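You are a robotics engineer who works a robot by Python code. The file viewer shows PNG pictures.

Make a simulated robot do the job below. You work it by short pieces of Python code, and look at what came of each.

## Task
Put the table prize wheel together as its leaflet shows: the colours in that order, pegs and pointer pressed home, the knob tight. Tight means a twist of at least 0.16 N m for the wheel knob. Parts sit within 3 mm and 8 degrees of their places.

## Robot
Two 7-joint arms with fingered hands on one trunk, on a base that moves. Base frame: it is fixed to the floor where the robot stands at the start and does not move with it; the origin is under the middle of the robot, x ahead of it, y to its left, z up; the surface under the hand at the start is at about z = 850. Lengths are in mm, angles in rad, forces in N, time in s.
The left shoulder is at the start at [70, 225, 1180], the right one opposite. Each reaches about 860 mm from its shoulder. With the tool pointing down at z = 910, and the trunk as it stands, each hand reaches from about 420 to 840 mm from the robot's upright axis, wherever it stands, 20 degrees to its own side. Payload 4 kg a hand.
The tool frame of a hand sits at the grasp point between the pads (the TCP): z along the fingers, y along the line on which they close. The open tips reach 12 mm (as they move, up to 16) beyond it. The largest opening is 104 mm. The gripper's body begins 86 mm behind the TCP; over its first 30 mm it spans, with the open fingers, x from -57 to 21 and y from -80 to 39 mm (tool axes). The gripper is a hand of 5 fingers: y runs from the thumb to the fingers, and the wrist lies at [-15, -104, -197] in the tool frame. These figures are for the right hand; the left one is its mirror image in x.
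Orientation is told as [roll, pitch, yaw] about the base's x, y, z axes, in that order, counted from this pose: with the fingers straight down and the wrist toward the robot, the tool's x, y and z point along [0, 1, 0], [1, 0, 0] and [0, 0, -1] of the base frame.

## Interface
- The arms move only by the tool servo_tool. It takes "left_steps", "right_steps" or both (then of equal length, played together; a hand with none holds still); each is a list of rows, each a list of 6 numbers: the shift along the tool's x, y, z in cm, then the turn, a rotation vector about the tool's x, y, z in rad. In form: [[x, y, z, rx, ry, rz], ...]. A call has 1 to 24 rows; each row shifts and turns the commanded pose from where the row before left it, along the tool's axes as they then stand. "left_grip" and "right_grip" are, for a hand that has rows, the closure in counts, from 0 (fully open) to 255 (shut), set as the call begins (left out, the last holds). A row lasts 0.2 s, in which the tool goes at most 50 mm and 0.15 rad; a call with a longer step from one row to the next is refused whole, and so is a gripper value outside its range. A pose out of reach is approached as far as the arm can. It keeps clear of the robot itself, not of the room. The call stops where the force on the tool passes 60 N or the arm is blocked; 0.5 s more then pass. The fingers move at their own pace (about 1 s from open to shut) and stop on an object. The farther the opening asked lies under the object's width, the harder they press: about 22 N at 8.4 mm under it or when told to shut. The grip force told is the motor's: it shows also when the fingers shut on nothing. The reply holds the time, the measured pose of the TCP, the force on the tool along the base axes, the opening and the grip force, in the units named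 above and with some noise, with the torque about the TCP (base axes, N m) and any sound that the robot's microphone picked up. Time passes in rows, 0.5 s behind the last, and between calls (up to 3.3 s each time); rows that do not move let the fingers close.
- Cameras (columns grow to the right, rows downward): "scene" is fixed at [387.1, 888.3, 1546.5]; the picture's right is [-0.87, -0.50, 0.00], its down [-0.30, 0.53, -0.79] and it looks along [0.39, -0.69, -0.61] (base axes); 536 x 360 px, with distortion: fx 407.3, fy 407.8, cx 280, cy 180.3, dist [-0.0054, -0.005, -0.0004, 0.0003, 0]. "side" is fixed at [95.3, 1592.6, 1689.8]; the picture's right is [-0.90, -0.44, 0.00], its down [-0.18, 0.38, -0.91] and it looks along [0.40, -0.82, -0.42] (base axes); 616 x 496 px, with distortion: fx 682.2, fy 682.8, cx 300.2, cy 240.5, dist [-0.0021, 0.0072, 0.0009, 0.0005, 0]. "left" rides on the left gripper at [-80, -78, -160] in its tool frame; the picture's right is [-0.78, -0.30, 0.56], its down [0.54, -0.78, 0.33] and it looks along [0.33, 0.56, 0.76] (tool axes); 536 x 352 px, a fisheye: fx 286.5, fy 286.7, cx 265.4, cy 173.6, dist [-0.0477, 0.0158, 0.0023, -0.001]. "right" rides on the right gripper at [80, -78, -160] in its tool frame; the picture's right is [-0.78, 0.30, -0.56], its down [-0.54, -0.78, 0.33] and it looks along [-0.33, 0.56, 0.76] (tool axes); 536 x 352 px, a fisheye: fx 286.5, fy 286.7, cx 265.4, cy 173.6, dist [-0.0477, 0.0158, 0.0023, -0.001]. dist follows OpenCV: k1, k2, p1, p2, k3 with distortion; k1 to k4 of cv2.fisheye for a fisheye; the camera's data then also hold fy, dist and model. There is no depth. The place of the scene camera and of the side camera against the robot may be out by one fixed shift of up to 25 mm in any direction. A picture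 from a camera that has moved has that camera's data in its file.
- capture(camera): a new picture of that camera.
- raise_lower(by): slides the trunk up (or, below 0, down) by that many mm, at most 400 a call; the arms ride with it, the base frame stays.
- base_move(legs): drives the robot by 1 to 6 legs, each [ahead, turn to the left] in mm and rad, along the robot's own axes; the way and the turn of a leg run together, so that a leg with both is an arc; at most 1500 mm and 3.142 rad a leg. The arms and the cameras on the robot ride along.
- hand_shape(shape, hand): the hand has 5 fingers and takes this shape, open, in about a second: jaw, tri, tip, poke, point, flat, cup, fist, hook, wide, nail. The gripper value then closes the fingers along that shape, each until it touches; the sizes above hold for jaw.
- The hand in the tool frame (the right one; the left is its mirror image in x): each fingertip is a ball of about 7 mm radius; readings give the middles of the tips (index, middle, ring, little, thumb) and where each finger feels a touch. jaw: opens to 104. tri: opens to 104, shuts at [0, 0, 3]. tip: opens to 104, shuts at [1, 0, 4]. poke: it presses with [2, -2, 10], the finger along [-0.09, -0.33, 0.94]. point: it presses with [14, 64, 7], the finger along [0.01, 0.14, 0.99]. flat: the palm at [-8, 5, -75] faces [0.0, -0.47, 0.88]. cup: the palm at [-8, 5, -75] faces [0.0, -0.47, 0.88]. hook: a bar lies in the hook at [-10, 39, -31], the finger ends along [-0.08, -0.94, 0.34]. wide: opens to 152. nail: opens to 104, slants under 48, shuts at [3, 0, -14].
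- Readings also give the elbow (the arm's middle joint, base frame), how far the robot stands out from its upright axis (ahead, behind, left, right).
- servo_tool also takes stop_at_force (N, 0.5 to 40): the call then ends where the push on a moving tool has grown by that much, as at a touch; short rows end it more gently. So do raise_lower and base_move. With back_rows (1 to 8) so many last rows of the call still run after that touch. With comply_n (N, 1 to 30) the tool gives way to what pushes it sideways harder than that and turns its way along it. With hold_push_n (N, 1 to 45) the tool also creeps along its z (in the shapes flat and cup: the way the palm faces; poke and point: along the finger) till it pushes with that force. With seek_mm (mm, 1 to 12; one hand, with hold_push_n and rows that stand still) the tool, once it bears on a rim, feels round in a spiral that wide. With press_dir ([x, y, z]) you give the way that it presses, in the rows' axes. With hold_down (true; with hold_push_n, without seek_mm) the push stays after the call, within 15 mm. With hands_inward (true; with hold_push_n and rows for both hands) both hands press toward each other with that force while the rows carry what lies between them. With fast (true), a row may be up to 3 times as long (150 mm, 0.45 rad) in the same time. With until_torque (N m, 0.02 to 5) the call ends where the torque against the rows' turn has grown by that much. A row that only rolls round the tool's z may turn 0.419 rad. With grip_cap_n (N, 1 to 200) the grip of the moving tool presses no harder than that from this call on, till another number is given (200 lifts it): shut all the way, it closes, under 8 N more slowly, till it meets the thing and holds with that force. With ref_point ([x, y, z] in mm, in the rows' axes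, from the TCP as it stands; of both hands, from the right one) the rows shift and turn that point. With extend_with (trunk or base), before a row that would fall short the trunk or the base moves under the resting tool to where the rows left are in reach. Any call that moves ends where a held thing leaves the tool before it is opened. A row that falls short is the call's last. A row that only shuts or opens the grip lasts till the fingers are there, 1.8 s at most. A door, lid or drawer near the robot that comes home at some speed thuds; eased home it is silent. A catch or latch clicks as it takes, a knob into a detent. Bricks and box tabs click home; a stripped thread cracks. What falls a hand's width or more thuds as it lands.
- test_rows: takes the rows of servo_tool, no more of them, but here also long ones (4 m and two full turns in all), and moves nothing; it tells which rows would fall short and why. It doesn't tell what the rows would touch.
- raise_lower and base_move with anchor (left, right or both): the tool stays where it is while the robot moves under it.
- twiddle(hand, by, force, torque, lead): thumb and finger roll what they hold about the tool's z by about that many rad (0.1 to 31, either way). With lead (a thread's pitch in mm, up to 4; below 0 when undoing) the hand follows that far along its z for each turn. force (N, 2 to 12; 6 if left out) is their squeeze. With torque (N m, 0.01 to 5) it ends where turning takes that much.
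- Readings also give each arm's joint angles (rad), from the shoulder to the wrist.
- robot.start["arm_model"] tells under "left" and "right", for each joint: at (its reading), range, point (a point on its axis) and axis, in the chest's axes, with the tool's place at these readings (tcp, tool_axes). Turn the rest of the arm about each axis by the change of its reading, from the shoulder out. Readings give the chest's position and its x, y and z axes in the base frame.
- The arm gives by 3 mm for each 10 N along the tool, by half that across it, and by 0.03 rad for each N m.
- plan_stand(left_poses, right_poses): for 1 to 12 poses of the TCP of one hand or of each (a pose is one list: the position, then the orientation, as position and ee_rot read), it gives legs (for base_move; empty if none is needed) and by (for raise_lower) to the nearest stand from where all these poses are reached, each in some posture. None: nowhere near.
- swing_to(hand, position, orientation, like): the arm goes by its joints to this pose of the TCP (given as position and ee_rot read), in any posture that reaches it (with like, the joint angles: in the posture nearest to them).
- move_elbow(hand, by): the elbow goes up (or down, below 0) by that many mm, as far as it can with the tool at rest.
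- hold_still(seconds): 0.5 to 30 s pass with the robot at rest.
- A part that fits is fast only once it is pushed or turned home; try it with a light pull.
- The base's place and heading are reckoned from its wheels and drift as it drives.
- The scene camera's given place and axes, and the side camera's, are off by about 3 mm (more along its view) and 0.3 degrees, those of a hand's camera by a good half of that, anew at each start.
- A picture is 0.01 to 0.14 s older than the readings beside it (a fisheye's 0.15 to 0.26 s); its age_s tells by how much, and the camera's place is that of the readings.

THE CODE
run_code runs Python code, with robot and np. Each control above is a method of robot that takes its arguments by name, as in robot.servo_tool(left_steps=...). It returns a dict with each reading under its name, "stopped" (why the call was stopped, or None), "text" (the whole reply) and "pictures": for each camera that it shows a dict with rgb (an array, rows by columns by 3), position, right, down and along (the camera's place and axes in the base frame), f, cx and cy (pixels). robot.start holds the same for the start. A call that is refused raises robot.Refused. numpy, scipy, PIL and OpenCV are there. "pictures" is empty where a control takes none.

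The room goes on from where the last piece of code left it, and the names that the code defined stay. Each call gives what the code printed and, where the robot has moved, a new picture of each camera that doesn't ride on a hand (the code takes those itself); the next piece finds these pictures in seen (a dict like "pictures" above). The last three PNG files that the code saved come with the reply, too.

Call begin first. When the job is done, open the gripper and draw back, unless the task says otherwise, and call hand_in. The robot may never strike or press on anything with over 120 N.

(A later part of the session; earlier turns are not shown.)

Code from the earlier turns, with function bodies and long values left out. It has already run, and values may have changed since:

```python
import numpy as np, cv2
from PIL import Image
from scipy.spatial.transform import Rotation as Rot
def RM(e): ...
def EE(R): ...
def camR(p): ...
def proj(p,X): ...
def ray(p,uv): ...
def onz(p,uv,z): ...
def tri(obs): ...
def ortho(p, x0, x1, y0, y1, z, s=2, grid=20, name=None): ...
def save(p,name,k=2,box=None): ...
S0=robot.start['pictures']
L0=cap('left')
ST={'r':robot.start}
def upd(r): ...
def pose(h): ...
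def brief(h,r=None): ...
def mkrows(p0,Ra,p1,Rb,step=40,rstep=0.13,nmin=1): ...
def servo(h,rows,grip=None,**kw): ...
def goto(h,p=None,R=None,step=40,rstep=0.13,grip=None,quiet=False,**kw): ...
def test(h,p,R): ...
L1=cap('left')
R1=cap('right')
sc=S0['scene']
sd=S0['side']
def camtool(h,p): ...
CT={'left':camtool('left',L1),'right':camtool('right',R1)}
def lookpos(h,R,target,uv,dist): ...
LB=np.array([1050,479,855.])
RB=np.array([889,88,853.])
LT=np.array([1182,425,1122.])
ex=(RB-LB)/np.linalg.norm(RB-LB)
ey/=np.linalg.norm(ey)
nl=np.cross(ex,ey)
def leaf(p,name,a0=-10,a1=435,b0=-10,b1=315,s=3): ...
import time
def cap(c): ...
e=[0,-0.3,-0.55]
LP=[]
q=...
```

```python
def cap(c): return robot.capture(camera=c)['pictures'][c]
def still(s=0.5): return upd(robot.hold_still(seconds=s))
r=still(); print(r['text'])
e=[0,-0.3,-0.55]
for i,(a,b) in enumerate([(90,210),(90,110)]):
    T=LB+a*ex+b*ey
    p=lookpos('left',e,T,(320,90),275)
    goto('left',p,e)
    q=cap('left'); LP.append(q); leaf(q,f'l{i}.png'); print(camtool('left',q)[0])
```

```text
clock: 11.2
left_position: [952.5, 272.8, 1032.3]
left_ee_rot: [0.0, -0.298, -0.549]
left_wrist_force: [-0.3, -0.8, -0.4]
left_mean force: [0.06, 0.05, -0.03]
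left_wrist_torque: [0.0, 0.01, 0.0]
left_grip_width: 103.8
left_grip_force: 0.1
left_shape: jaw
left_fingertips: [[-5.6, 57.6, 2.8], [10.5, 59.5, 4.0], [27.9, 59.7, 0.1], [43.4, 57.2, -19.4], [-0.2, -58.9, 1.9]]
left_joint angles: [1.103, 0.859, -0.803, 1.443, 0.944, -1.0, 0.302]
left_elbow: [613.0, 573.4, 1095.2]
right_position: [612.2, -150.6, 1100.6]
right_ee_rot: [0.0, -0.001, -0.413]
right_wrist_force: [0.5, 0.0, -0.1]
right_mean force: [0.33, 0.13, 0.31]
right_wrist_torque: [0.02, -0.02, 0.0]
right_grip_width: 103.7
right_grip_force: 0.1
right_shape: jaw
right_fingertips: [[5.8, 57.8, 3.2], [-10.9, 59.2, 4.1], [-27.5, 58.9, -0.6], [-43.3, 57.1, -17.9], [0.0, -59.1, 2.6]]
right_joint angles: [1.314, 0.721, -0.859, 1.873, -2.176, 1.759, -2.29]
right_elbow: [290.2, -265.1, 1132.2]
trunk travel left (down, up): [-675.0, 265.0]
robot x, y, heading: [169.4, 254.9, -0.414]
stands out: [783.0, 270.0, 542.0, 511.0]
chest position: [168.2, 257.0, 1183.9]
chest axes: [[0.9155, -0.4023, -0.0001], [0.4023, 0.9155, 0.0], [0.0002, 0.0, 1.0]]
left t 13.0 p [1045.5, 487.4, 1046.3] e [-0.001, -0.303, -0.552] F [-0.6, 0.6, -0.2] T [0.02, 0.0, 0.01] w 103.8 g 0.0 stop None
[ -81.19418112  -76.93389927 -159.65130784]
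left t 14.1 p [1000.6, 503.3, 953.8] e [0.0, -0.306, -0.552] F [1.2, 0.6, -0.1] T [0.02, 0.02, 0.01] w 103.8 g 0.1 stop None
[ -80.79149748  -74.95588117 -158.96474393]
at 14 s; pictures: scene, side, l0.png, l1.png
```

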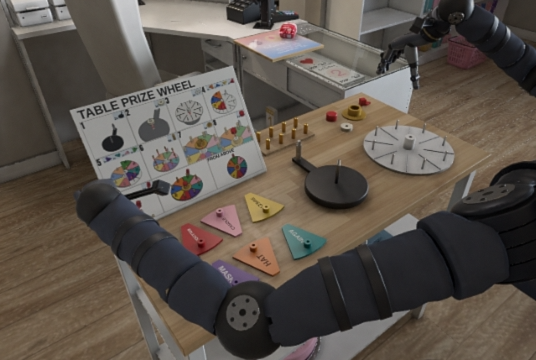

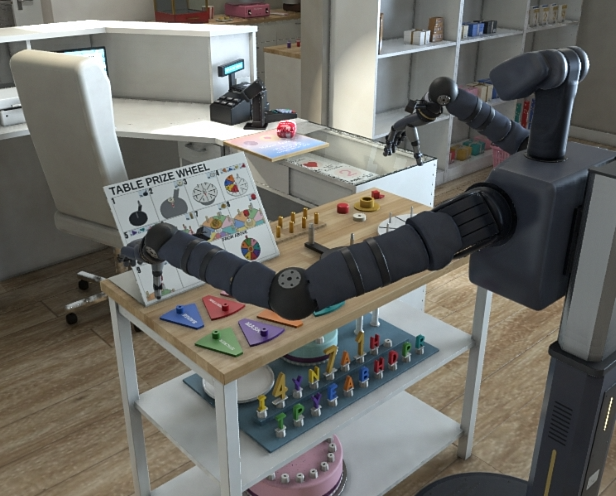

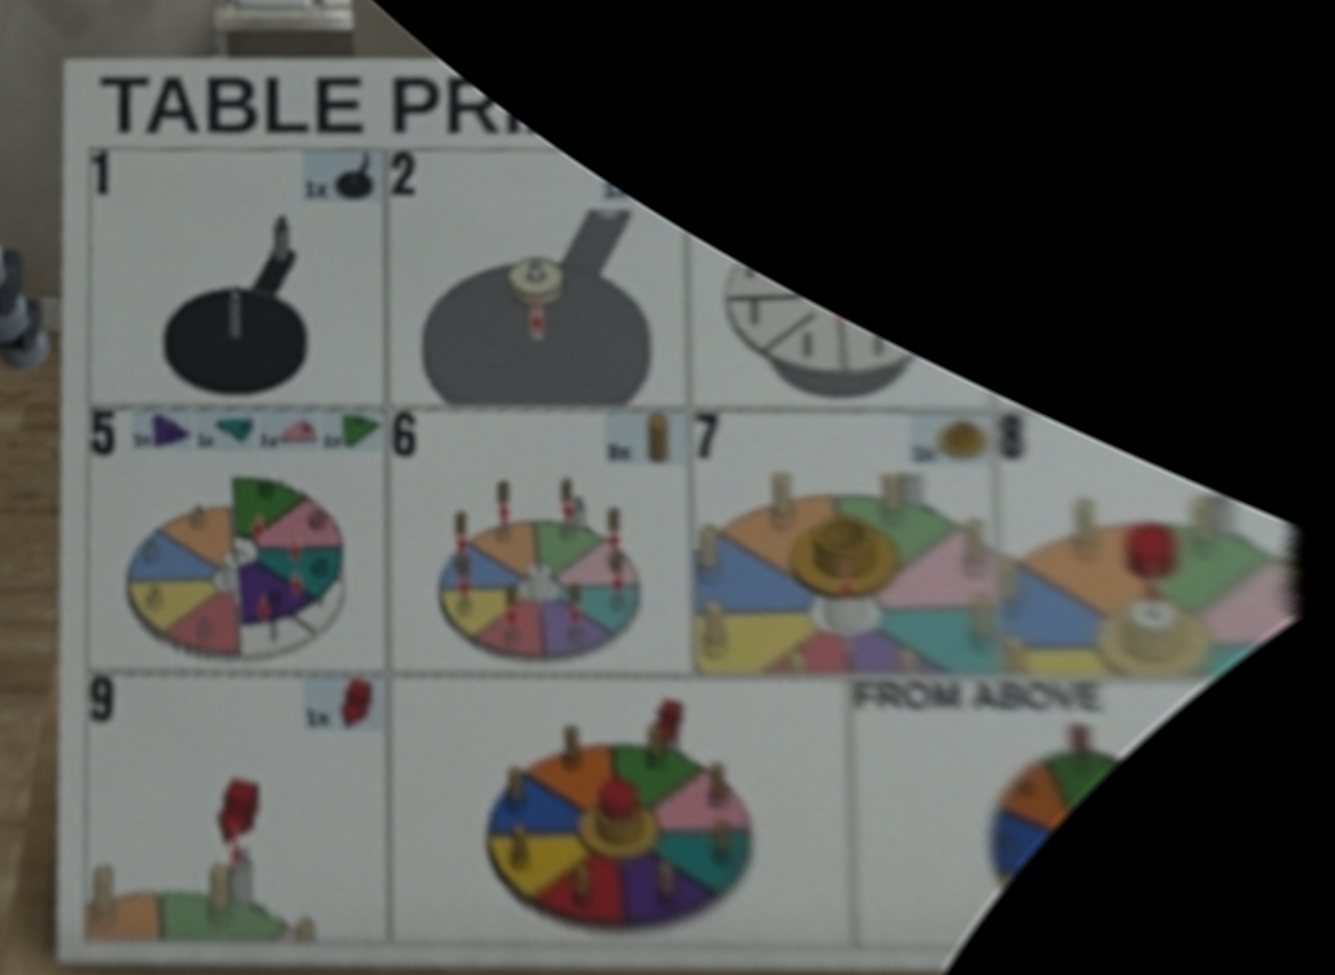

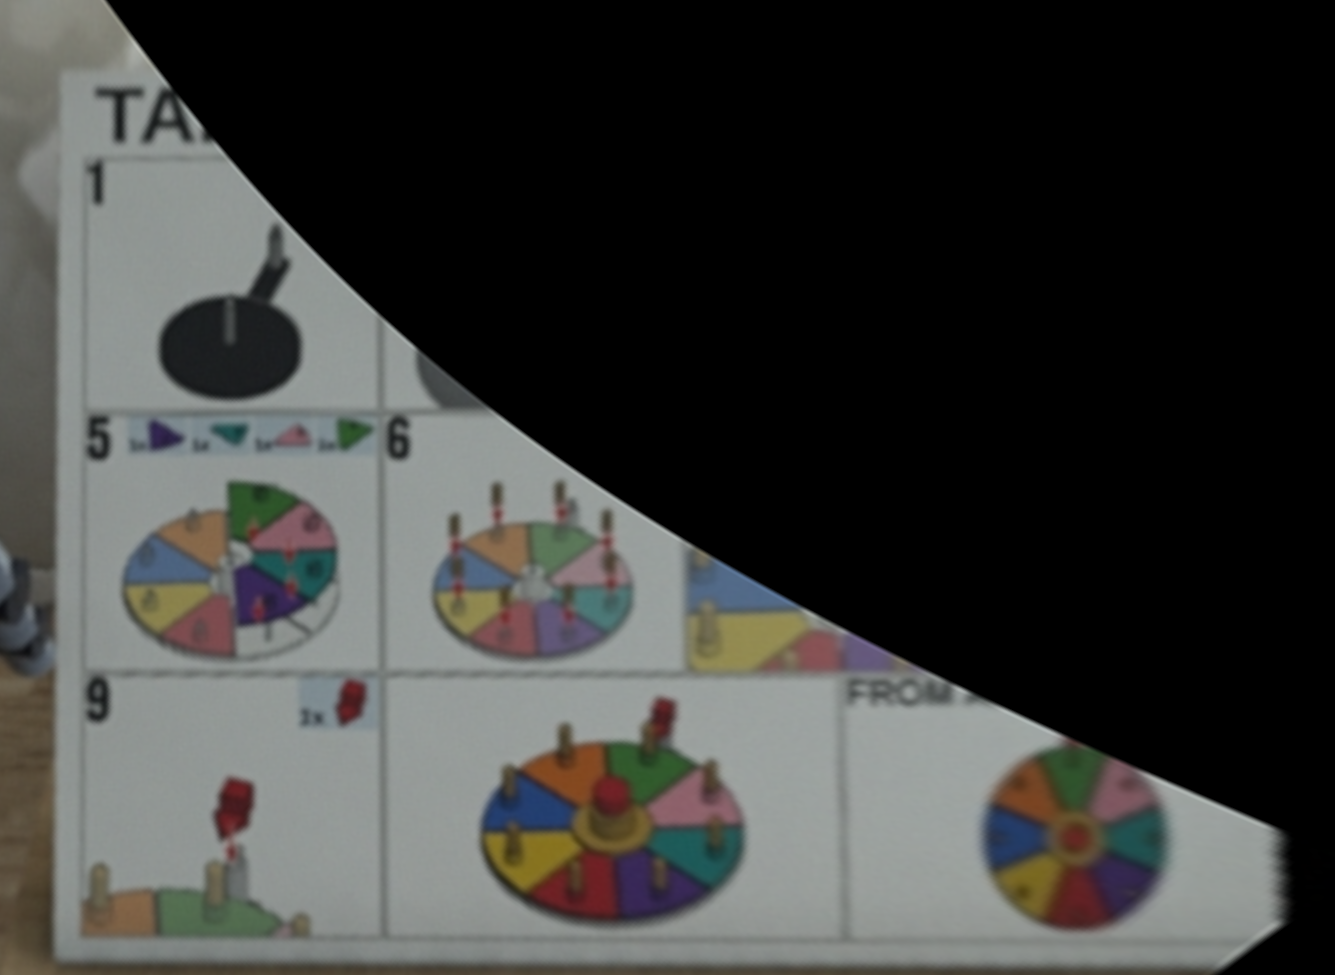

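```python
HD=-0.414
goto('left',[930,510,1030],[0,-0.15,-0.5])
goto('left',[760,380,1060],[0,0,HD])
for i in range(4):
    r=still(); q=cap('left'); q2=cap('left'); print(r['left_position'],r['left_ee_rot'],q['position'],q2['position'],q['along'],camtool('left',q)[0].round(1), r['robot x, y, heading'])
save(q,'a.png')
```

```text
left t 15.1 p [929.3, 508.1, 1031.0] e [0.003, -0.138, -0.492] F [0.3, 0.5, -0.2] T [0.01, -0.01, -0.03] w 103.8 g 0.1 stop None
left t 16.7 p [761.1, 383.0, 1063.0] e [0.001, -0.007, -0.416] F [-0.5, -0.8, 0.7] T [0.05, -0.02, -0.04] w 103.8 g 0.0 stop None
[761.3, 381.4, 1061.4] [-0.002, -0.002, -0.417] [ 657.5  340.9 1221.6] [ 657.5  340.9 1221.6] [ 0.6454  0.0792 -0.7597] [ -79.4  -78.2 -160.2] [169.3, 254.9, -0.414]
[761.5, 381.4, 1061.2] [-0.002, -0.002, -0.417] [ 657.7  340.9 1221.4] [ 657.7  340.9 1221.4] [ 0.6452  0.0789 -0.7598] [ -79.4  -78.2 -160.2] [169.4, 254.9, -0.414]
[761.6, 381.5, 1061.1] [-0.002, -0.002, -0.417] [ 657.7  341.  1221.4] [ 657.7  341.  1221.4] [ 0.6451  0.079  -0.7599] [ -79.4  -78.3 -160.3] [169.4, 254.9, -0.414]
[761.6, 381.5, 1061.1] [-0.002, -0.002, -0.417] [ 657.7  341.  1221.4] [ 657.7  341.  1221.4] [ 0.6452  0.079  -0.7599] [ -79.4  -78.3 -160.3] [169.4, 254.9, -0.414]
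at 19 s; pictures: scene, side, a.png
```

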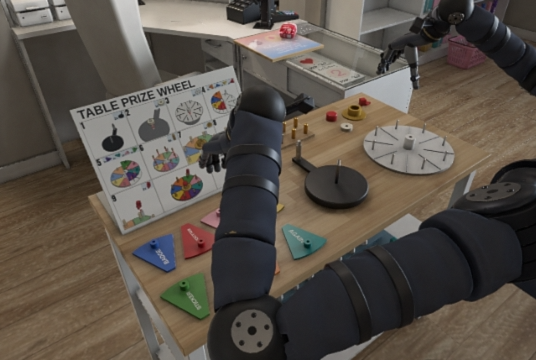

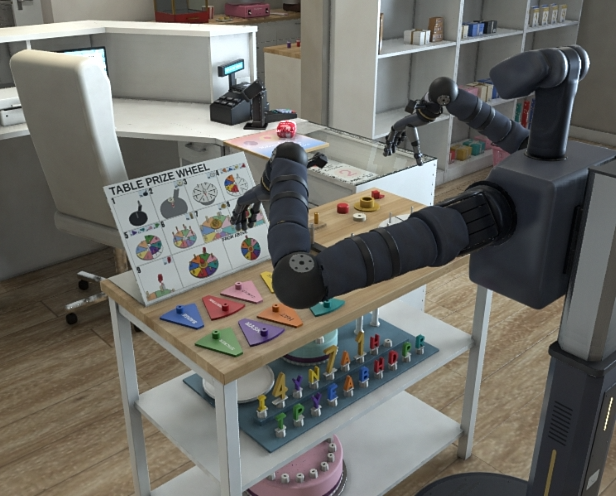

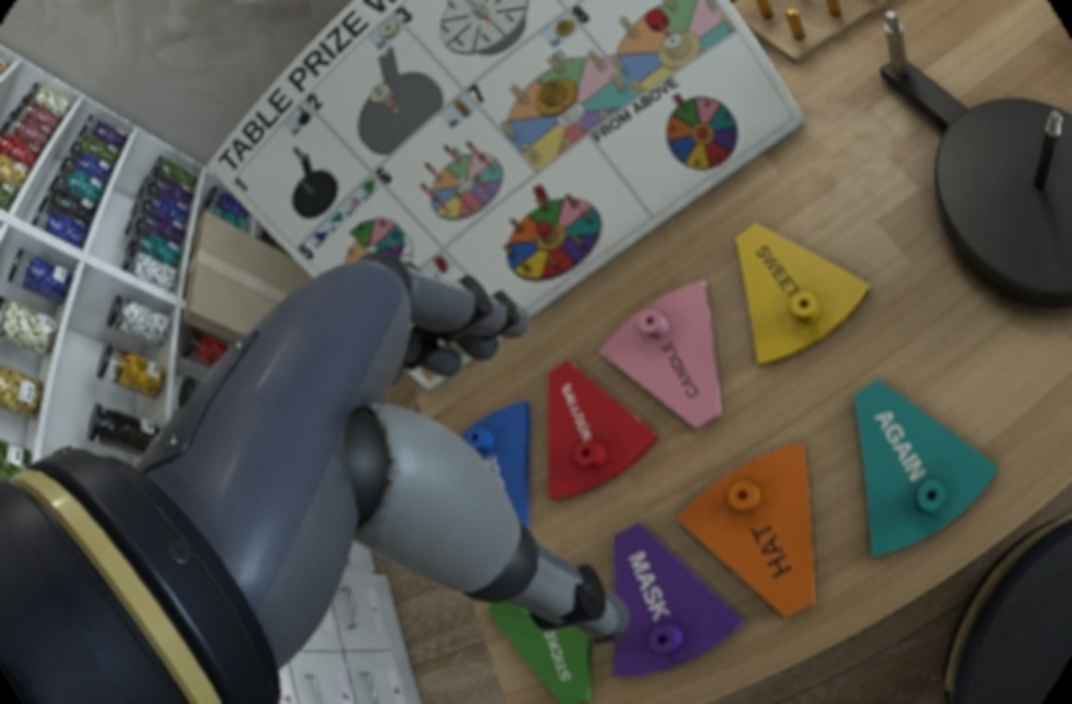

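```python
def go(h,p=None,R=None,fine=True,tol=0.6,**kw):
    r=goto(h,p,R,quiet=True,**kw)
    if r['stopped']: return r
    r=still()
    if fine and p is not None:
        for k in range(2):
            pp,RR=pose(h)
            Rt=RR if R is None else (RM(R) if np.asarray(R).shape==(3,) else np.asarray(R))
            err=np.linalg.norm(pp-np.asarray(p)); ea=np.linalg.norm(Rot.from_matrix(RR.T@Rt).as_rotvec())
            if err<tol and ea<0.005: break
            if err>15 or ea>0.1: print('NOT REACHED',err,ea); break
            goto(h,p,Rt,quiet=True); r=still()
    return r
def shot(h):
    q=cap(h); q['tool']=pose(h); q['hand']=h; q['shape']=ST['r'][h+'_shape']; q['tips']=np.array(ST['r'][h+'_fingertips']); return q
def ok(h,p,R):
    t=test(h,p,R); return t.startswith('every row is in reach'),t
still()
CT['right']=camtool('right',cap('right')); CT['left']=camtool('left',cap('left')); print(CT['right'][0])
RV=[]
for p,e in [([760,-300,1000],[0,0,HD]),([720,-330,1000],[0,0,HD+0.7]),([740,-200,1000],[0,0,HD-0.6])]:
    g,t=ok('right',p,e)
    if not g: print(t); continue
    go('right',p,e,fine=False); brief('right'); RV.append(shot('right')); save(RV[-1],f'r{len(RV)}.png')
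```

```text
[  80.83360665  -77.7312743  -161.17781185]
right t 21.5 p [760.4, -298.4, 1002.1] e [0.0, -0.001, -0.413] F [-0.3, 0.5, 0.1] T [0.01, 0.01, 0.0] w 103.6 g 0.3 stop None
right hand would fall short: row 2, 3 (row 2: joint 7 at its end (1 is at the shoulder); short by 20.0 mm and 0.279 rad; another posture of the arm reaches the last pose; with extend_with the robot looks for a place from which the rows are in reach)
right fingertips at the last pose, as now bent (base frame): [[772.0, -309.0, 996.0], [778.0, -325.0, 995.0], [783.0, -341.0, 998.0], [785.0, -356.0, 1017.0], [662.0, -347.0, 997.0]]
right t 23.5 p [737.6, -200.7, 1000.0] e [-0.001, 0.001, -1.016] F [0.2, 0.2, 0.1] T [-0.01, 0.06, 0.04] w 103.6 g 0.1 stop None
at 23 s; pictures: scene, side, r1.png, r2.png
```

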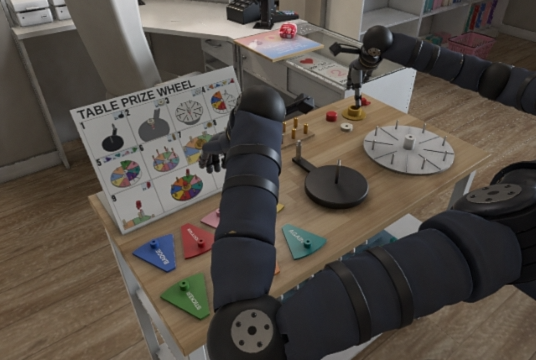

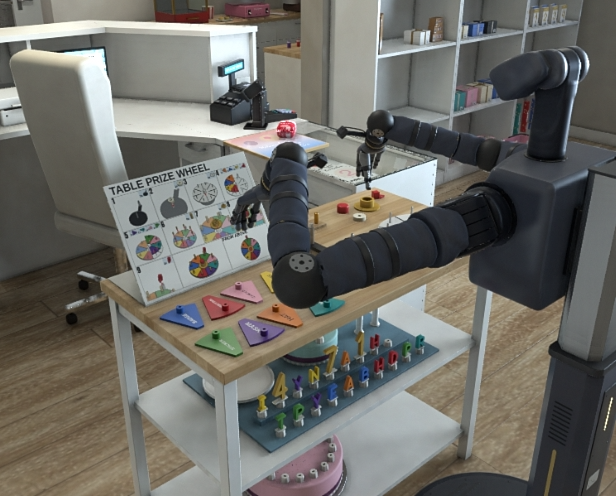

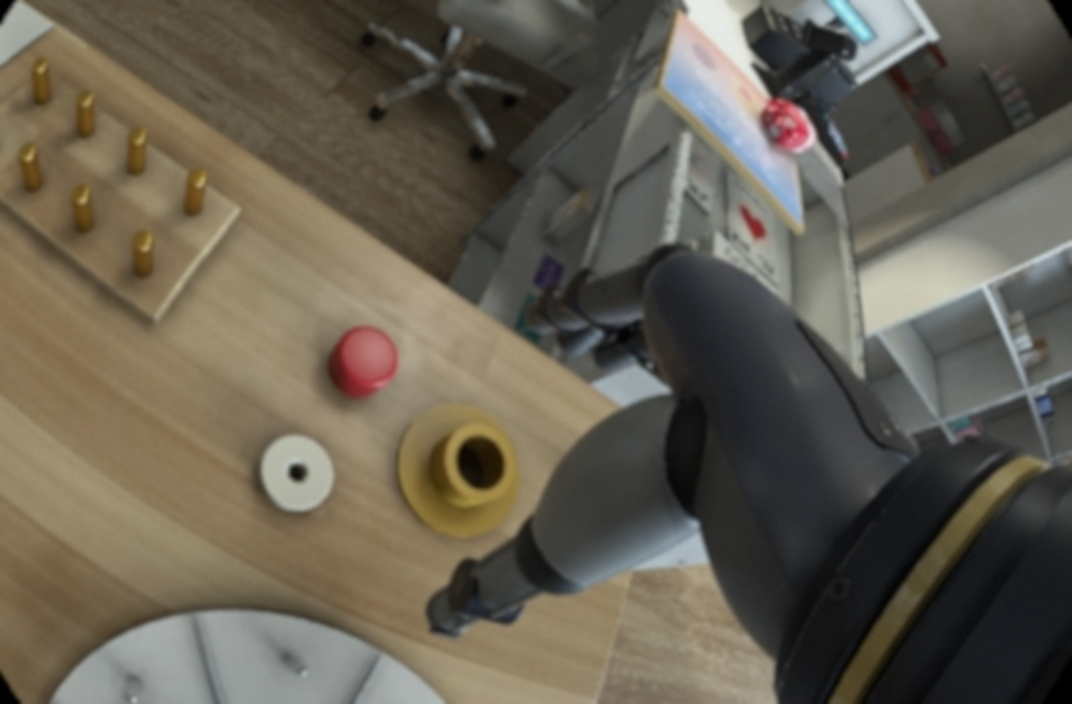

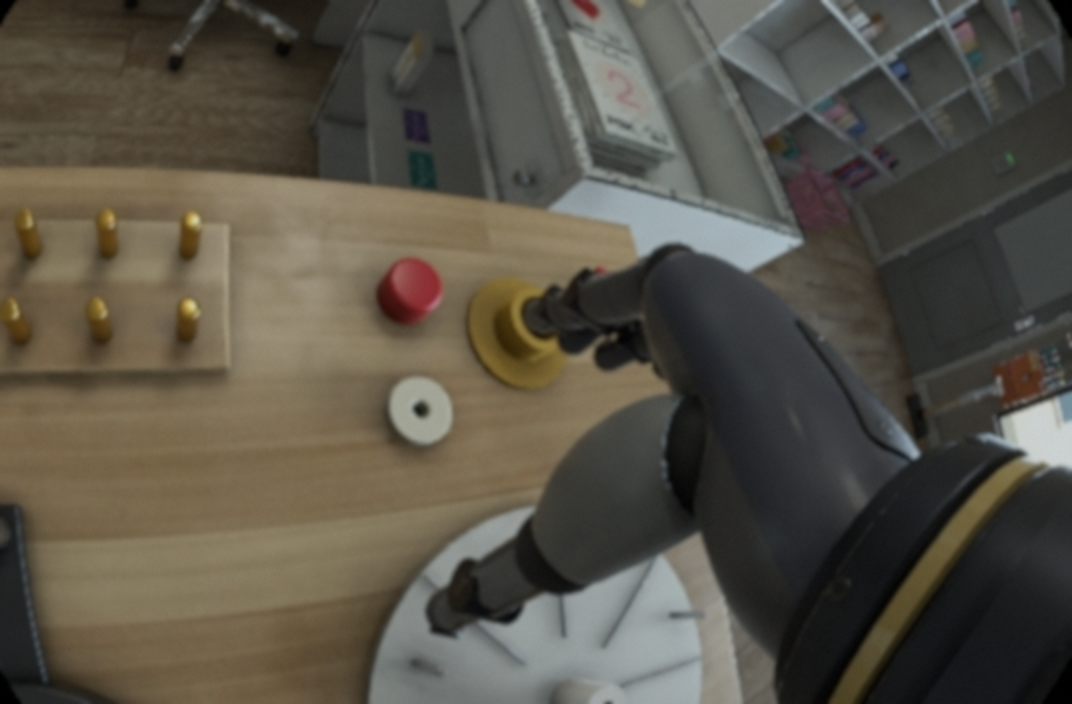

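```python
from scipy.optimize import least_squares
AM=robot.start['arm_model']
def fkc(h,q):
    m=AM[h]; R=np.eye(3); t=np.zeros(3); pts=[]
    for i in range(7):
        a=np.array(m['axis'][i]); a=a/np.linalg.norm(a); p=np.array(m['point'][i])
        pts.append(R@p+t)
        Ri=Rot.from_rotvec(a*(q[i]-m['at'][i])).as_matrix()
        t=t+R@(p-Ri@p); R=R@Ri
    return R@np.array(m['tcp'])+t, R@np.array(m['tool_axes']).T, np.array(pts)
def chest():
    r=ST['r']; return np.array(r['chest position']), np.array(r['chest axes']).T
def fk(h,q):
    c,C=chest(); p,R,pts=fkc(h,q); return c+C@p, C@R, c+pts@C.T
for h in ['left','right']:
    p,R,pts=fk(h,ST['r'][h+'_joint angles']); print(p,pose(h)[0],EE(R),ST['r'][h+'_ee_rot'],ST['r'][h+'_joint angles'])
def ik(h,p,R,q0,dz=0,w=0.02):
    rg=np.array(AM[h]['range']); R=RM(R) if np.asarray(R).shape==(3,) else R
    c,C=chest(); pc=C.T@(np.asarray(p)-c-[0,0,dz]); Rc=C.T@R
    mid=rg.mean(1); hw=(rg[:,1]-rg[:,0])/2
    def f(q):
        a,B,_=fkc(h,q); return np.r_[(a-pc)/100,Rot.from_matrix(B.T@Rc).as_rotvec(),w*0.3*((q-mid)/hw)**3]
    s=least_squares(f,np.clip(q0,rg[:,0]+.03,rg[:,1]-.03),bounds=(rg[:,0]+.02,rg[:,1]-.02),max_nfev=60)
    return s.x,np.linalg.norm(f(s.x)[:6])
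for h,q0 in [('left',[1.1,0.86,-0.8,1.8,1.0,-1.5,0.8]),('right',[1.1,0.86,-0.8,1.8,1.0,-1.5,0.8]),('right',[1.3,0.7,-0.86,1.87,-2.17,1.77,-2.29])]:
    for sgn in [1,-1]:
        q=np.array(q0); out=[]
        for y in np.arange(0,3.2,0.3)*sgn:
            q,er=ik(h,[685,70,920],[0,0,HD+y],q)
            if er>0.01: break
            out.append((round(y,1),q.round(2)))
        print(h,out[0],out[-1]) if out else print(h,'none')
```

```text
[ 761.3028128   382.3003585  1061.09524373] [ 761.6  381.6 1061.1] [-0.0018371  -0.00419983 -0.41669556] [-0.002, -0.002, -0.417] [1.007, 1.326, -0.667, 2.089, 1.223, -1.431, 0.663]
[ 738.80597144 -200.48220916  998.98979379] [ 737.6 -200.7 1000. ] [ 1.40901278e-03  1.68003905e-04 -1.01745101e+00] [-0.001, 0.001, -1.016] [1.354, 0.387, -1.122, 1.218, -2.524, 1.648, -1.906]
left (np.float64(0.0), array([ 1.46,  0.46, -1.64,  1.85,  0.8 , -1.4 ,  1.49])) (np.float64(2.1), array([ 1.75, -0.18, -2.25,  0.89,  2.09, -1.81,  2.98]))
left (np.float64(-0.0), array([ 1.46,  0.46, -1.64,  1.85,  0.8 , -1.4 ,  1.49])) (np.float64(-3.0), array([ 1.49,  0.02, -1.64,  0.68,  2.05, -1.9 , -2.28]))
right (np.float64(0.0), array([ 1.5 ,  0.24, -1.68,  1.7 ,  0.83, -1.42,  1.56])) (np.float64(3.0), array([ 1.46, -0.34, -1.52,  0.15,  1.87, -1.99, -2.43]))
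right (np.float64(-0.0), array([ 1.5 ,  0.24, -1.68,  1.7 ,  0.83, -1.42,  1.56])) (np.float64(-1.8), array([ 1.6 , -0.32, -1.94,  0.73,  1.66, -1.95,  2.78]))
right (np.float64(0.0), array([ 1.67,  0.2 , -1.88,  1.7 , -2.18,  1.28, -1.46])) (np.float64(0.9), array([ 1.63,  0.4 , -1.84,  1.66, -1.85,  0.73, -2.62]))
right (np.float64(-0.0), array([ 1.67,  0.2 , -1.88,  1.7 , -2.18,  1.28, -1.46])) (np.float64(-1.8), array([ 1.61, -0.32, -1.98,  0.72, -1.44,  1.93, -0.36]))
at 23 s; pictures: none, as the robot has not moved
```

```python
go('right',[640,-220,1180],[0,0,HD],fine=False); brief('right'); print(ST['r']['right_joint angles'])
q=np.array(ST['r']['right_joint angles']); like=q.copy(); like[4]+=np.pi; like[5]*=-1; like[6]+=np.pi
try:
    r=upd(robot.swing_to(hand='right',position=[640,-220,1180],orientation=[0,0,HD],like=[float(x) for x in like])); print(r['text'])
except robot.Refused as ex_: print('refused',ex_)
```

```text
right t 25.6 p [641.0, -221.7, 1178.8] e [0.002, 0.001, -0.411] F [0.4, 0.7, -0.9] T [0.0, 0.01, -0.01] w 103.6 g 0.0 stop None
[1.553, 0.703, -0.909, 1.52, -2.073, 1.716, -2.531]
clock: 32.4
left_position: [762.7, 382.5, 1061.3]
left_ee_rot: [-0.002, -0.002, -0.417]
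left_wrist_force: [0.7, 0.7, 0.2]
left_wrist_torque: [0.01, -0.03, 0.03]
left_grip_width: 103.8
left_grip_force: 0.2
left_shape: jaw
left_fingertips: [[-5.6, 57.6, 2.8], [10.5, 59.5, 4.0], [27.9, 59.7, 0.1], [43.4, 57.2, -19.4], [-0.2, -58.9, 1.9]]
left_joint angles: [0.977, 1.325, -0.644, 2.093, 1.215, -1.429, 0.661]
left_elbow: [529.5, 692.5, 1145.8]
right_position: [640.7, -219.4, 1179.3]
right_ee_rot: [-0.002, 0.001, -0.413]
right_wrist_force: [-0.3, -0.2, -0.2]
right_wrist_torque: [0.01, 0.02, 0.02]
right_grip_width: 103.6
right_grip_force: 0.1
right_shape: jaw
right_fingertips: [[5.8, 57.8, 3.2], [-10.9, 59.2, 4.1], [-26.4, 58.4, 0.2], [-43.3, 57.1, -17.9], [0.0, -59.1, 2.6]]
right_joint angles: [1.569, 0.71, -0.939, 1.525, 1.084, -1.705, 0.625]
right_elbow: [297.8, -268.3, 1194.1]
trunk travel left (down, up): [-675.0, 265.0]
robot x, y, heading: [169.3, 254.9, -0.414]
stands out: [700.0, 270.0, 617.0, 509.0]
chest position: [169.1, 257.1, 1185.8]
chest axes: [[0.9155, -0.4023, -0.0003], [0.4023, 0.9155, -0.0002], [0.0004, 0.0001, 1.0]]
at 32 s; pictures: scene, side
```

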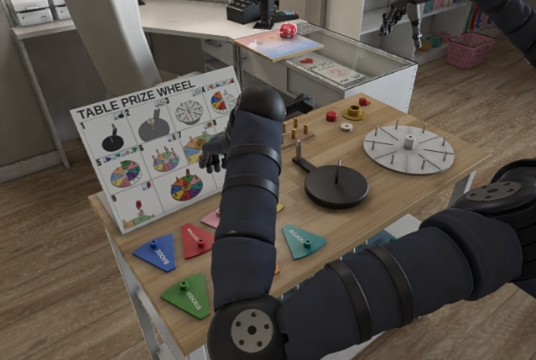

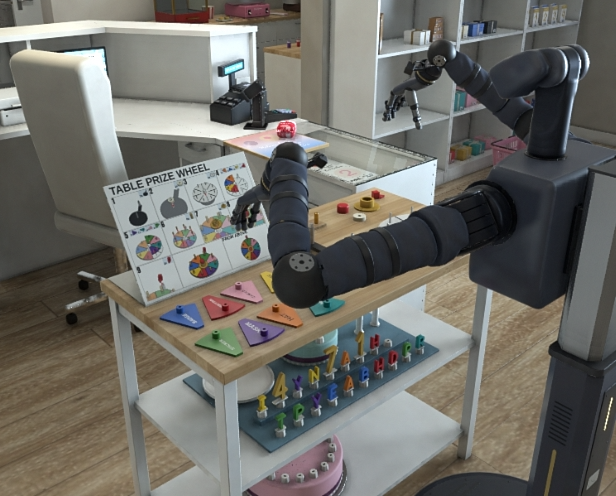

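```python
RV=[]
views=[([620,-260,1020],[0,0,HD]),([740,-330,1000],[0,0,HD]),([730,-300,1000],[0,0,HD+0.8]),([690,-230,1000],[0,0,HD+1.5]),([600,-170,1000],[0,0,HD+1.3]),([660,-150,1010],[0,0,HD+0.5]),([660,-120,1010],[0,0,HD-0.8]),([560,-170,1000],[0,0,HD-1.3]),([650,-10,1030],[0,0,HD-0.3])]
for p,e in views:
    g,t=ok('right',p,e)
    if not g: print(p,t); continue
    go('right',p,e,fine=False); still(); brief('right'); RV.append(shot('right'))
def sheet(ps,name,cols=3,k=1):
    ims=[p['rgb'] if isinstance(p,dict) else p for p in ps]
    H,W=ims[0].shape[:2]; rows=int(np.ceil(len(ims)/cols)); S=np.zeros((rows*H,cols*W,3),np.uint8)
    for i,im in enumerate(ims): S[i//cols*H:(i//cols+1)*H,i%cols*W:(i%cols+1)*W]=im
    Image.fromarray(S).resize((int(cols*W*k),int(rows*H*k)),Image.BICUBIC).save(name)
sheet(RV,'s.png')
```

```text
right t 35.3 p [619.0, -263.0, 1019.2] e [-0.002, -0.001, -0.413] F [-0.7, 0.8, 0.2] T [0.02, 0.02, 0.01] w 103.6 g 0.1 stop None
right t 37.5 p [742.9, -327.5, 1002.5] e [0.002, -0.002, -0.412] F [-0.4, 0.4, 0.9] T [0.0, 0.01, 0.0] w 103.7 g 0.1 stop None
right t 40.3 p [727.7, -300.4, 998.1] e [0.001, 0.001, 0.385] F [0.0, -0.1, 0.1] T [0.04, -0.06, 0.0] w 103.7 g 0.0 stop None
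right t 42.9 p [689.7, -228.4, 1001.8] e [0.003, -0.005, 1.084] F [0.0, 0.9, 0.9] T [-0.02, -0.03, 0.01] w 103.7 g 0.0 stop None
right t 45.0 p [600.6, -170.8, 999.1] e [-0.005, 0.001, 0.888] F [0.0, 0.0, 0.3] T [-0.02, 0.0, -0.03] w 103.7 g 0.0 stop None
right t 48.0 p [661.5, -150.1, 1009.8] e [-0.001, -0.003, 0.084] F [0.1, -0.2, 0.1] T [0.0, -0.01, -0.03] w 103.7 g 0.1 stop None
right t 51.4 p [658.2, -119.5, 1008.7] e [-0.006, 0.004, -1.214] F [-0.1, -0.2, -1.0] T [0.0, 0.02, 0.02] w 103.7 g 0.0 stop None
right t 53.7 p [558.5, -171.3, 1001.1] e [0.002, -0.007, -1.714] F [0.1, -0.2, -0.4] T [0.01, 0.0, 0.01] w 103.7 g 0.1 stop None
right t 56.8 p [652.1, -10.5, 1029.6] e [0.001, 0.004, -0.711] F [0.6, 0.8, 0.1] T [0.01, -0.05, 0.0] w 103.7 g 0.0 stop None
at 57 s; pictures: scene, side, s.png
```

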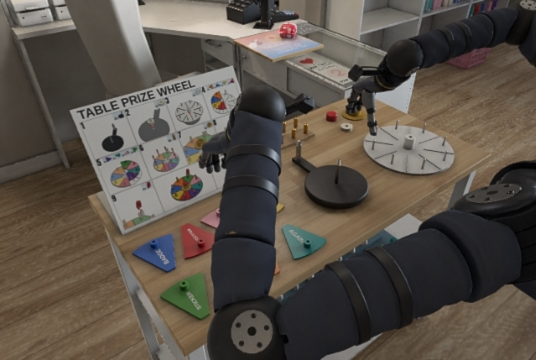

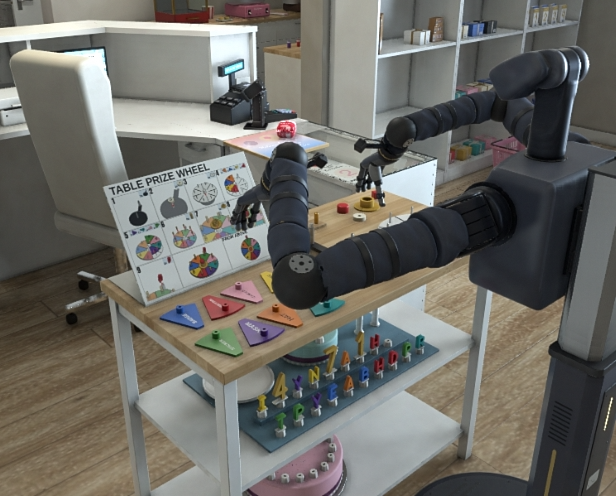

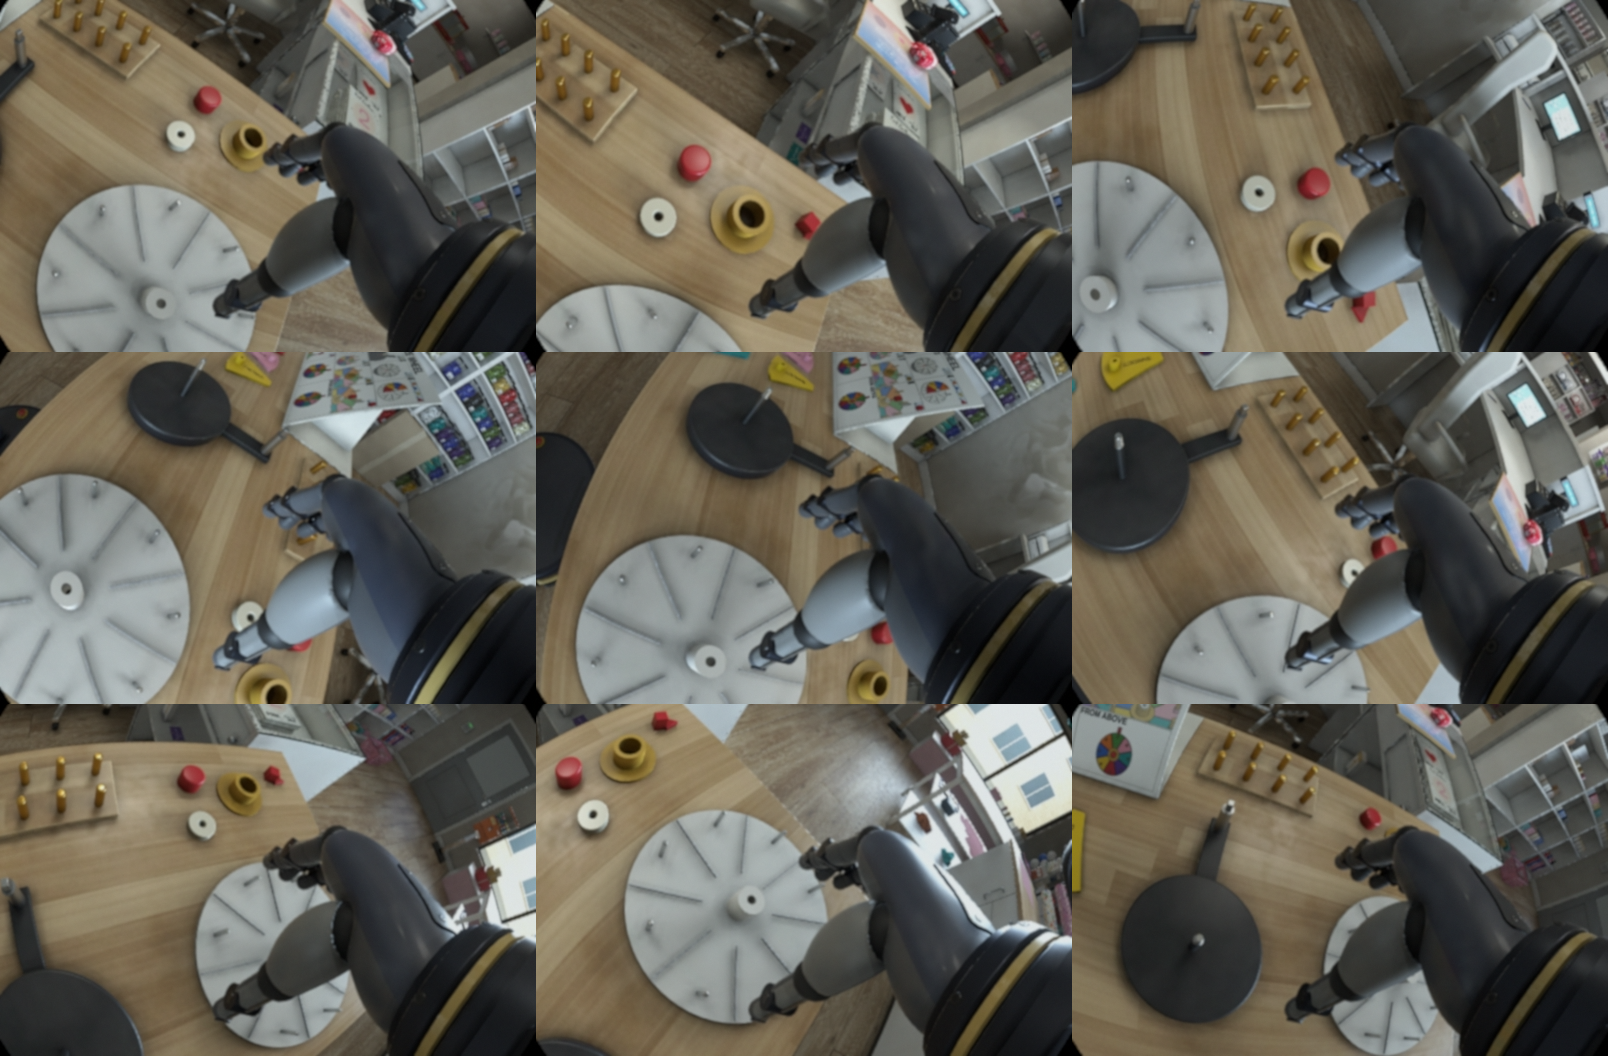

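```python
def handmask(h):
    m=np.full((352,536),255,np.uint8)
    poly=np.array([(258,150),(330,115),(380,140),(460,212),(536,215),(536,352),(380,352),(372,300),(345,268),(290,305),(262,318),(208,325),(208,290),(255,255),(290,205),(258,175)])
    if h=='left': poly[:,0]=531-poly[:,0]; poly[poly[:,0]<0,0]=0
    cv2.fillPoly(m,[poly.astype(np.int32)],0)
    return cv2.erode(m,np.ones((9,9),np.uint8))
def rays(p,uv):
    uv=np.asarray(uv,float); d=p['dist']
    x=(uv[:,0]-p['cx'])/p['f']; y=(uv[:,1]-p['cy'])/p['fy']; td=np.hypot(x,y); th=td.copy()
    for i in range(15): th=td/(1+d[0]*th**2+d[1]*th**4+d[2]*th**6+d[3]*th**8)
    return np.stack([x/td*np.sin(th),y/td*np.sin(th),np.cos(th)],1)
sift=cv2.SIFT_create(contrastThreshold=0.015)
def feats(p):
    g=cv2.cvtColor(p['rgb'],cv2.COLOR_RGB2GRAY); k,d=sift.detectAndCompute(g,handmask(p['hand']))
    return np.array([x.pt for x in k])-0.25,d
def matches(V):
    F=[feats(p) for p in V]; M=[]
    bf=cv2.BFMatcher()
    for i in range(len(V)):
        for j in range(i+1,len(V)):
            mm=[m for m,n in bf.knnMatch(F[i][1],F[j][1],k=2) if m.distance<0.75*n.distance]
            if not mm: continue
            a=rays(V[i],F[i][0][[m.queryIdx for m in mm]]); b=rays(V[j],F[j][0][[m.trainIdx for m in mm]])
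            for x,y in zip(a,b): M.append((i,j,x,y))
    return M
def corr(p,x):
    # x: shift (tool axes), rotvec (tool axes)
    t,R=p['tool']; q=dict(p); q['position']=np.asarray(p['position'])+R@x[:3]
    C=R@Rot.from_rotvec(x[3:6]).as_matrix()@R.T@camR(p); q['right'],q['down'],q['along']=C.T; return q
def epi(V,M,x):
    W=[corr(p,x) for p in V]; C=np.array([camR(p) for p in W]); O=np.array([p['position'] for p in W])
    I=np.array([m[0] for m in M]); J=np.array([m[1] for m in M])
    a=np.einsum('nij,nj->ni',C[I],np.array([m[2] for m in M])); b=np.einsum('nij,nj->ni',C[J],np.array([m[3] for m in M]))
    t=O[J]-O[I]; t/=np.linalg.norm(t,axis=1)[:,None]
    na=np.cross(t,a); nb=np.cross(t,b)
    return 286*np.einsum('ni,ni->n',na,b)/np.sqrt((na**2).sum(1)+(nb**2).sum(1))
MR=matches(RV); e0=epi(RV,MR,np.zeros(6)); print(len(MR),(abs(e0)<3).sum(),np.median(abs(e0[abs(e0)<3])))
MRg=[m for m,e in zip(MR,e0) if abs(e)<3]
def calib(V,M):
    s=least_squares(lambda x:np.r_[epi(V,M,x)/0.4,x[:3]/2,x[3:]/0.003],np.zeros(6),loss='soft_l1',x_scale=[1,1,1,.003,.003,.003])
    cov=np.linalg.inv(s.jac.T@s.jac); print(s.x.round(4),np.sqrt(np.diag(cov)).round(4),np.median(abs(epi(V,M,s.x)))); return s.x
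XR=calib(RV,MRg)
```

```text
1469 941 0.45910375705616635
[-1.710e+00 -7.339e-01  1.520e-01 -2.000e-04 -1.100e-03  1.400e-03] [2.0630e-01 2.0960e-01 1.9902e+00 6.0000e-04 5.0000e-04 6.0000e-04] 0.3559865565547855
at 57 s; pictures: none, as the robot has not moved
```

```python
from scipy.ndimage import map_coordinates, gaussian_filter
XC={'right':XR.copy(),'left':np.zeros(6)}
def cc(p): return corr(p,XC[p['hand']])
def darkblob(p,uv,rad=5):
    g=p['rgb'].astype(float).mean(2); uv=np.array(uv,float)
    for it in range(6):
        A,B=np.meshgrid(np.arange(-rad,rad+.01,.25),np.arange(-rad,rad+.01,.25)); m=A**2+B**2<=rad**2
        v=map_coordinates(g,[uv[1]+B,uv[0]+A],order=1); hi=np.percentile(v[m],85); lo=v[m].min()
        w=np.clip(hi-0.25*(hi-lo)-v,0,0.4*(hi-lo))*m
        uv=uv+[(w*A).sum()/w.sum(),(w*B).sum()/w.sum()]
    return uv
def sh2uv(i,x,y): return (x-(i%3)*536,y-(i//3)*352)
sp={0:(181,135),1:(658,216),2:(1259,192),3:(249,618),6:(203,824),7:(593,814)}
hb={0:(161,303),2:(1095,294),3:(66,588),4:(711,661),7:(751,899)}
OB={}
for n,D,rad in [('sp',sp,7),('hb',hb,8)]:
    obs=[(i,darkblob(RV[i],sh2uv(i,*xy),rad)) for i,xy in D.items()]; OB[n]=obs
    print(n,tri([(RV[i],uv) for i,uv in obs])); print(n,tri([(cc(RV[i]),uv) for i,uv in obs]))
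```

```text
sp (array([ 770.55754311, -250.91879065,  857.69300011]), [array([1.2, 0.3]), array([1.2, 0.3]), array([2.4, 1.1]), array([-0.3, -3.2]), array([0.4, 0.6]), array([-0.7,  1.4])])
sp (array([ 769.81929421, -252.44911863,  856.81381582]), [array([0.8, 0. ]), array([ 1.1, -0.3]), array([1.2, 1.1]), array([-2.2, -3.2]), array([ 0.1, -0.5]), array([-0.5, -0.3])])
hb (array([ 557.27148281, -226.54328594,  893.54609052]), [array([0.7, 1.2]), array([1.1, 1. ]), array([2.1, 0. ]), array([1.4, 0.3]), array([1.2, 2.7])])
hb (array([ 557.02224938, -227.75479049,  893.1206304 ]), [array([ 0.3, -0.1]), array([0.3, 0.5]), array([ 0.4, -0.5]), array([-0.2, -0.1]), array([0.2, 0.3])])
at 57 s; pictures: none, as the robot has not moved
```

```python
def visible(p,uv,mask=None):
    m=handmask(p['hand']) if mask is None else mask
    u=np.round(uv).astype(int); okk=(u[:,0]>4)&(u[:,0]<531)&(u[:,1]>4)&(u[:,1]<347)
    out=np.zeros(len(u),bool); out[okk]=m[u[okk,1],u[okk,0]]>0; return out
def circ(c,r,n=48,ang=None):
    a=np.linspace(0,2*np.pi,n,endpoint=False) if ang is None else ang
    return np.stack([c[0]+r*np.cos(a),c[1]+r*np.sin(a),np.full(len(a),c[2])],1),a
def edges(p,uv,nrm,w,pol=0,chan=None):
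    img=p['rgb'].astype(float); s=np.arange(-w-1,w+1.01,0.25)
    P=uv[:,None,:]+s[None,:,None]*nrm[:,None,:]
    v=np.stack([map_coordinates(img[...,k],[P[...,1],P[...,0]],order=3,mode='nearest') for k in range(3)],-1)
    from scipy.ndimage import gaussian_filter1d
    g=gaussian_filter1d(v,2.5,axis=1,order=1)*4
    if chan is not None: gm=g@np.asarray(chan,float); gm=gm*pol if pol else abs(gm)
    elif pol: gm=g.mean(-1)*pol
    else: gm=np.linalg.norm(g,axis=-1)/1.73
    gm=gm[:,4:-4]; s=s[4:-4]; k=gm.argmax(1); good=(k>0)&(k<len(s)-1); k=np.clip(k,1,len(s)-2); i=np.arange(len(k))
    a,b,c=gm[i,k-1],gm[i,k],gm[i,k+1]; off=0.5*(a-c)/np.minimum(a-2*b+c,-1e-6)*0.25
    return uv+(s[k]+np.clip(off,-.25,.25))[:,None]*nrm,b*good
def fitcirc(V,c,r,w=3,pol=0,chan=None,side=None,fixz=False,fixr=False,thr=3,n=48,mask=None,its=3,verbose=True):
    x=np.r_[c,r].astype(float); free=[0,1]+([] if fixz else [2])+([] if fixr else [3])
    for it in range(its):
        D=[]
        for p in V:
            P,a=circ(x[:3],x[3],n); uv=proj(p,P); nr=proj(p,circ(x[:3],x[3]+.3,n)[0])-uv
            tg=proj(p,circ(x[:3],x[3],ang=a+.01)[0])-uv; nn=np.stack([tg[:,1],-tg[:,0]],1); nn/=np.linalg.norm(nn,axis=1)[:,None]+1e-9; nn*=np.sign((nn*nr).sum(1))[:,None]
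            m=visible(p,uv,mask)
            if side:
                d=np.stack([np.cos(a),np.sin(a)],1); dd=((P[:,:2]-np.asarray(p['position'])[:2])*d).sum(1)
                m&=(dd>0) if side=='far' else (dd<0)
            if m.sum()<4: continue
            e,st=edges(p,uv[m],nn[m],w if it==0 else max(1.5,w/2),pol,chan); k=st>thr
            if k.sum()>=3: D.append((p,a[m][k],e[k],nn[m][k]))
        def f(y):
            z=x.copy(); z[free]=y
            return np.concatenate([((proj(p,circ(z[:3],z[3],ang=a)[0])-e)*nn).sum(1) for p,a,e,nn in D])
        s=least_squares(f,x[free],loss='soft_l1',f_scale=0.3); x[free]=s.x
    res=f(s.x)
    if verbose: print(x.round(2),'n',len(res),'views',len(D),'med',np.median(abs(res)).round(2))
    return x
def crop(p,X,half=40,k=5,circs=(),pts=(),lines=()):
    uv=proj(p,np.asarray(X,float)); o=uv-half
    M=np.array([[1/k,0,o[0]],[0,1/k,o[1]]])
    im=cv2.warpAffine(np.ascontiguousarray(p['rgb']),M,(int(2*half*k),int(2*half*k)),flags=cv2.INTER_CUBIC|cv2.WARP_INVERSE_MAP)
    for c in circs:
        for u in (proj(p,circ(c[:3],c[3],int(np.clip(c[3]*2,12,90)))[0])-o)*k: cv2.circle(im,(int(round(u[0])),int(round(u[1]))),1,(0,255,0),-1)
    for X in pts:
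        u=(proj(p,np.asarray(X,float))-o)*k; cv2.drawMarker(im,(int(round(u[0])),int(round(u[1]))),(255,0,255),cv2.MARKER_CROSS,9,1)
    for A,B in lines:
        u=(proj(p,np.array([A,B],float))-o)*k; cv2.line(im,tuple(int(round(t)) for t in u[0]),tuple(int(round(t)) for t in u[1]),(0,255,255),1)
    return im
W=[cc(p) for p in RV]
X,res=tri([(W[i],uv) for i,uv in OB['sp'] if i!=3]); print(X,res)
SP=fitcirc([W[i] for i in (0,1,2,6,7)],X,20,w=4,pol=-1,chan=[0,0,1],side='far')
DI=fitcirc(W,[557,-227.8,856],135,w=4,pol=-1,chan=[-1,0,1.3],side='far',n=120)
HB=fitcirc([W[i] for i in (0,2,3,4,7)],[557,-227.8,893],17,w=3,side='far')
sheet([crop(W[i],X,40,4,[SP]) for i in (0,1,2,6,7)]+[crop(W[i],HB[:3],40,4,[HB]) for i in (0,2,3,4,7)],'s.png',5)
```

```text
[ 768.68986805 -250.95211656  858.54224277] [array([ 0.1, -0.1]), array([-0.2,  0.2]), array([0.2, 0.3]), array([0.3, 0. ]), array([-0.5,  0.3])]
[ 768.59 -250.56  859.12   20.3 ] n 131 views 5 med 0.21
[ 557.23 -227.49  854.11  135.66] n 395 views 9 med 0.29
[ 556.83 -227.67  892.97   15.88] n 126 views 5 med 0.28
at 57 s; pictures: s.png
```

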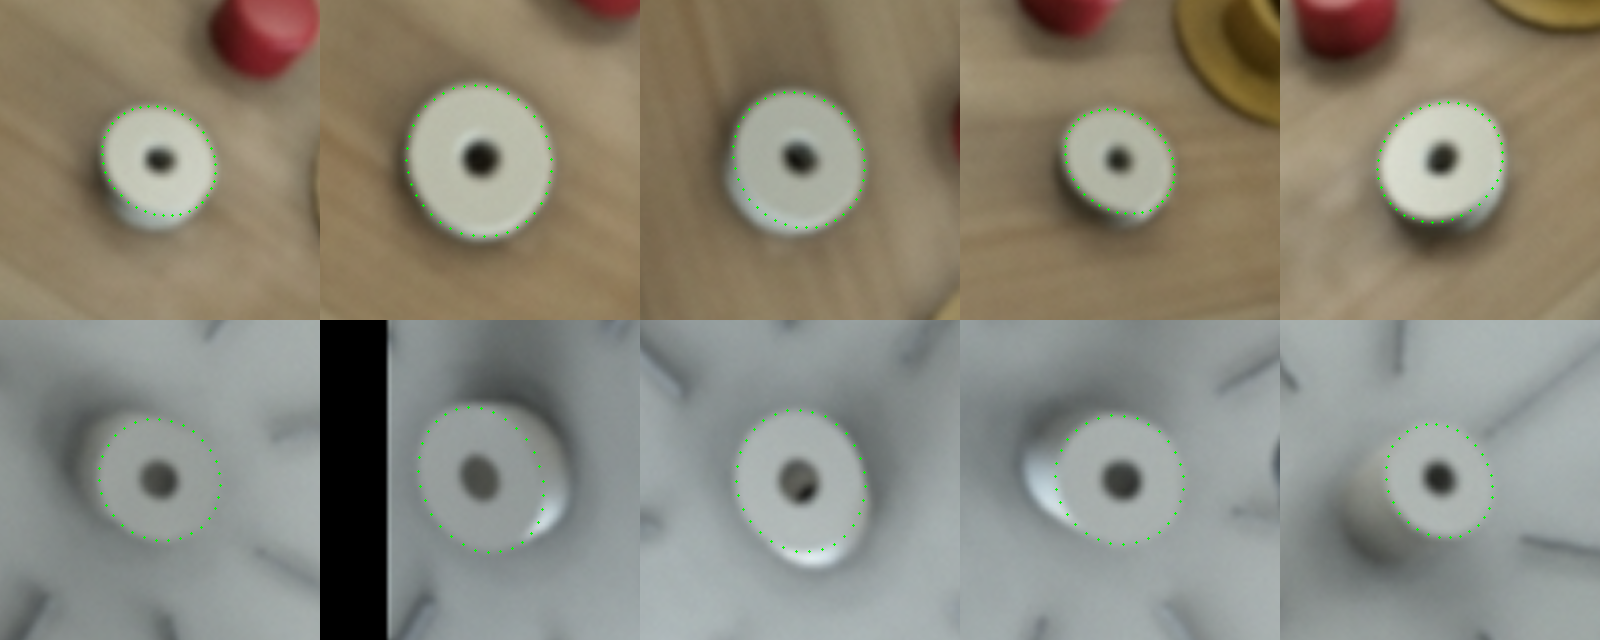

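```python
ax={3:(202,361),4:(768,392),5:(1119,437),8:(1198,940)}
X,res=tri([(W[i],sh2uv(i,*xy)) for i,xy in ax.items()]); print(X,res)
STD=fitcirc([W[i] for i in (2,3,4,5,6,8)],[X[0],X[1],870],85,w=5,pol=1,side='far',n=90)
po={0:(20,31),2:(1196,3),3:(288,432),5:(1245,407),8:(1230,805),6:(5,883)}
X2,res=tri([(W[i],sh2uv(i,*xy)) for i,xy in po.items()]); print(X2,res)
sheet([crop(W[i],X-[0,0,25],45,4,[STD],[X,[STD[0],STD[1],STD[2]]]) for i in (3,4,5,8)]+[crop(W[i],X2-[0,0,25],45,4,[],[X2]) for i in (0,3,5,8)],'s.png',4)
sheet([crop(W[i],[810,-340,865],70,4) for i in (0,1,2,6,7,4)],'s2.png',3)
```

```text
[673.73109277  63.5136358  938.04958303] [array([0.8, 0.5]), array([-0.1, -1. ]), array([-1.8,  2.2]), array([ 0.4, -2. ])]
[674.33  64.45 865.93  84.39] n 240 views 6 med 0.48
[8.20554777e+02 4.56025117e-01 9.17779134e+02] [array([-0.7,  2.3]), array([ 1.4, -2.1]), array([-0.9, -0.3]), array([-0.8,  1.7]), array([ 0.4, -2. ]), array([-0.2, -1.3])]
at 57 s; pictures: s.png, s2.png
```

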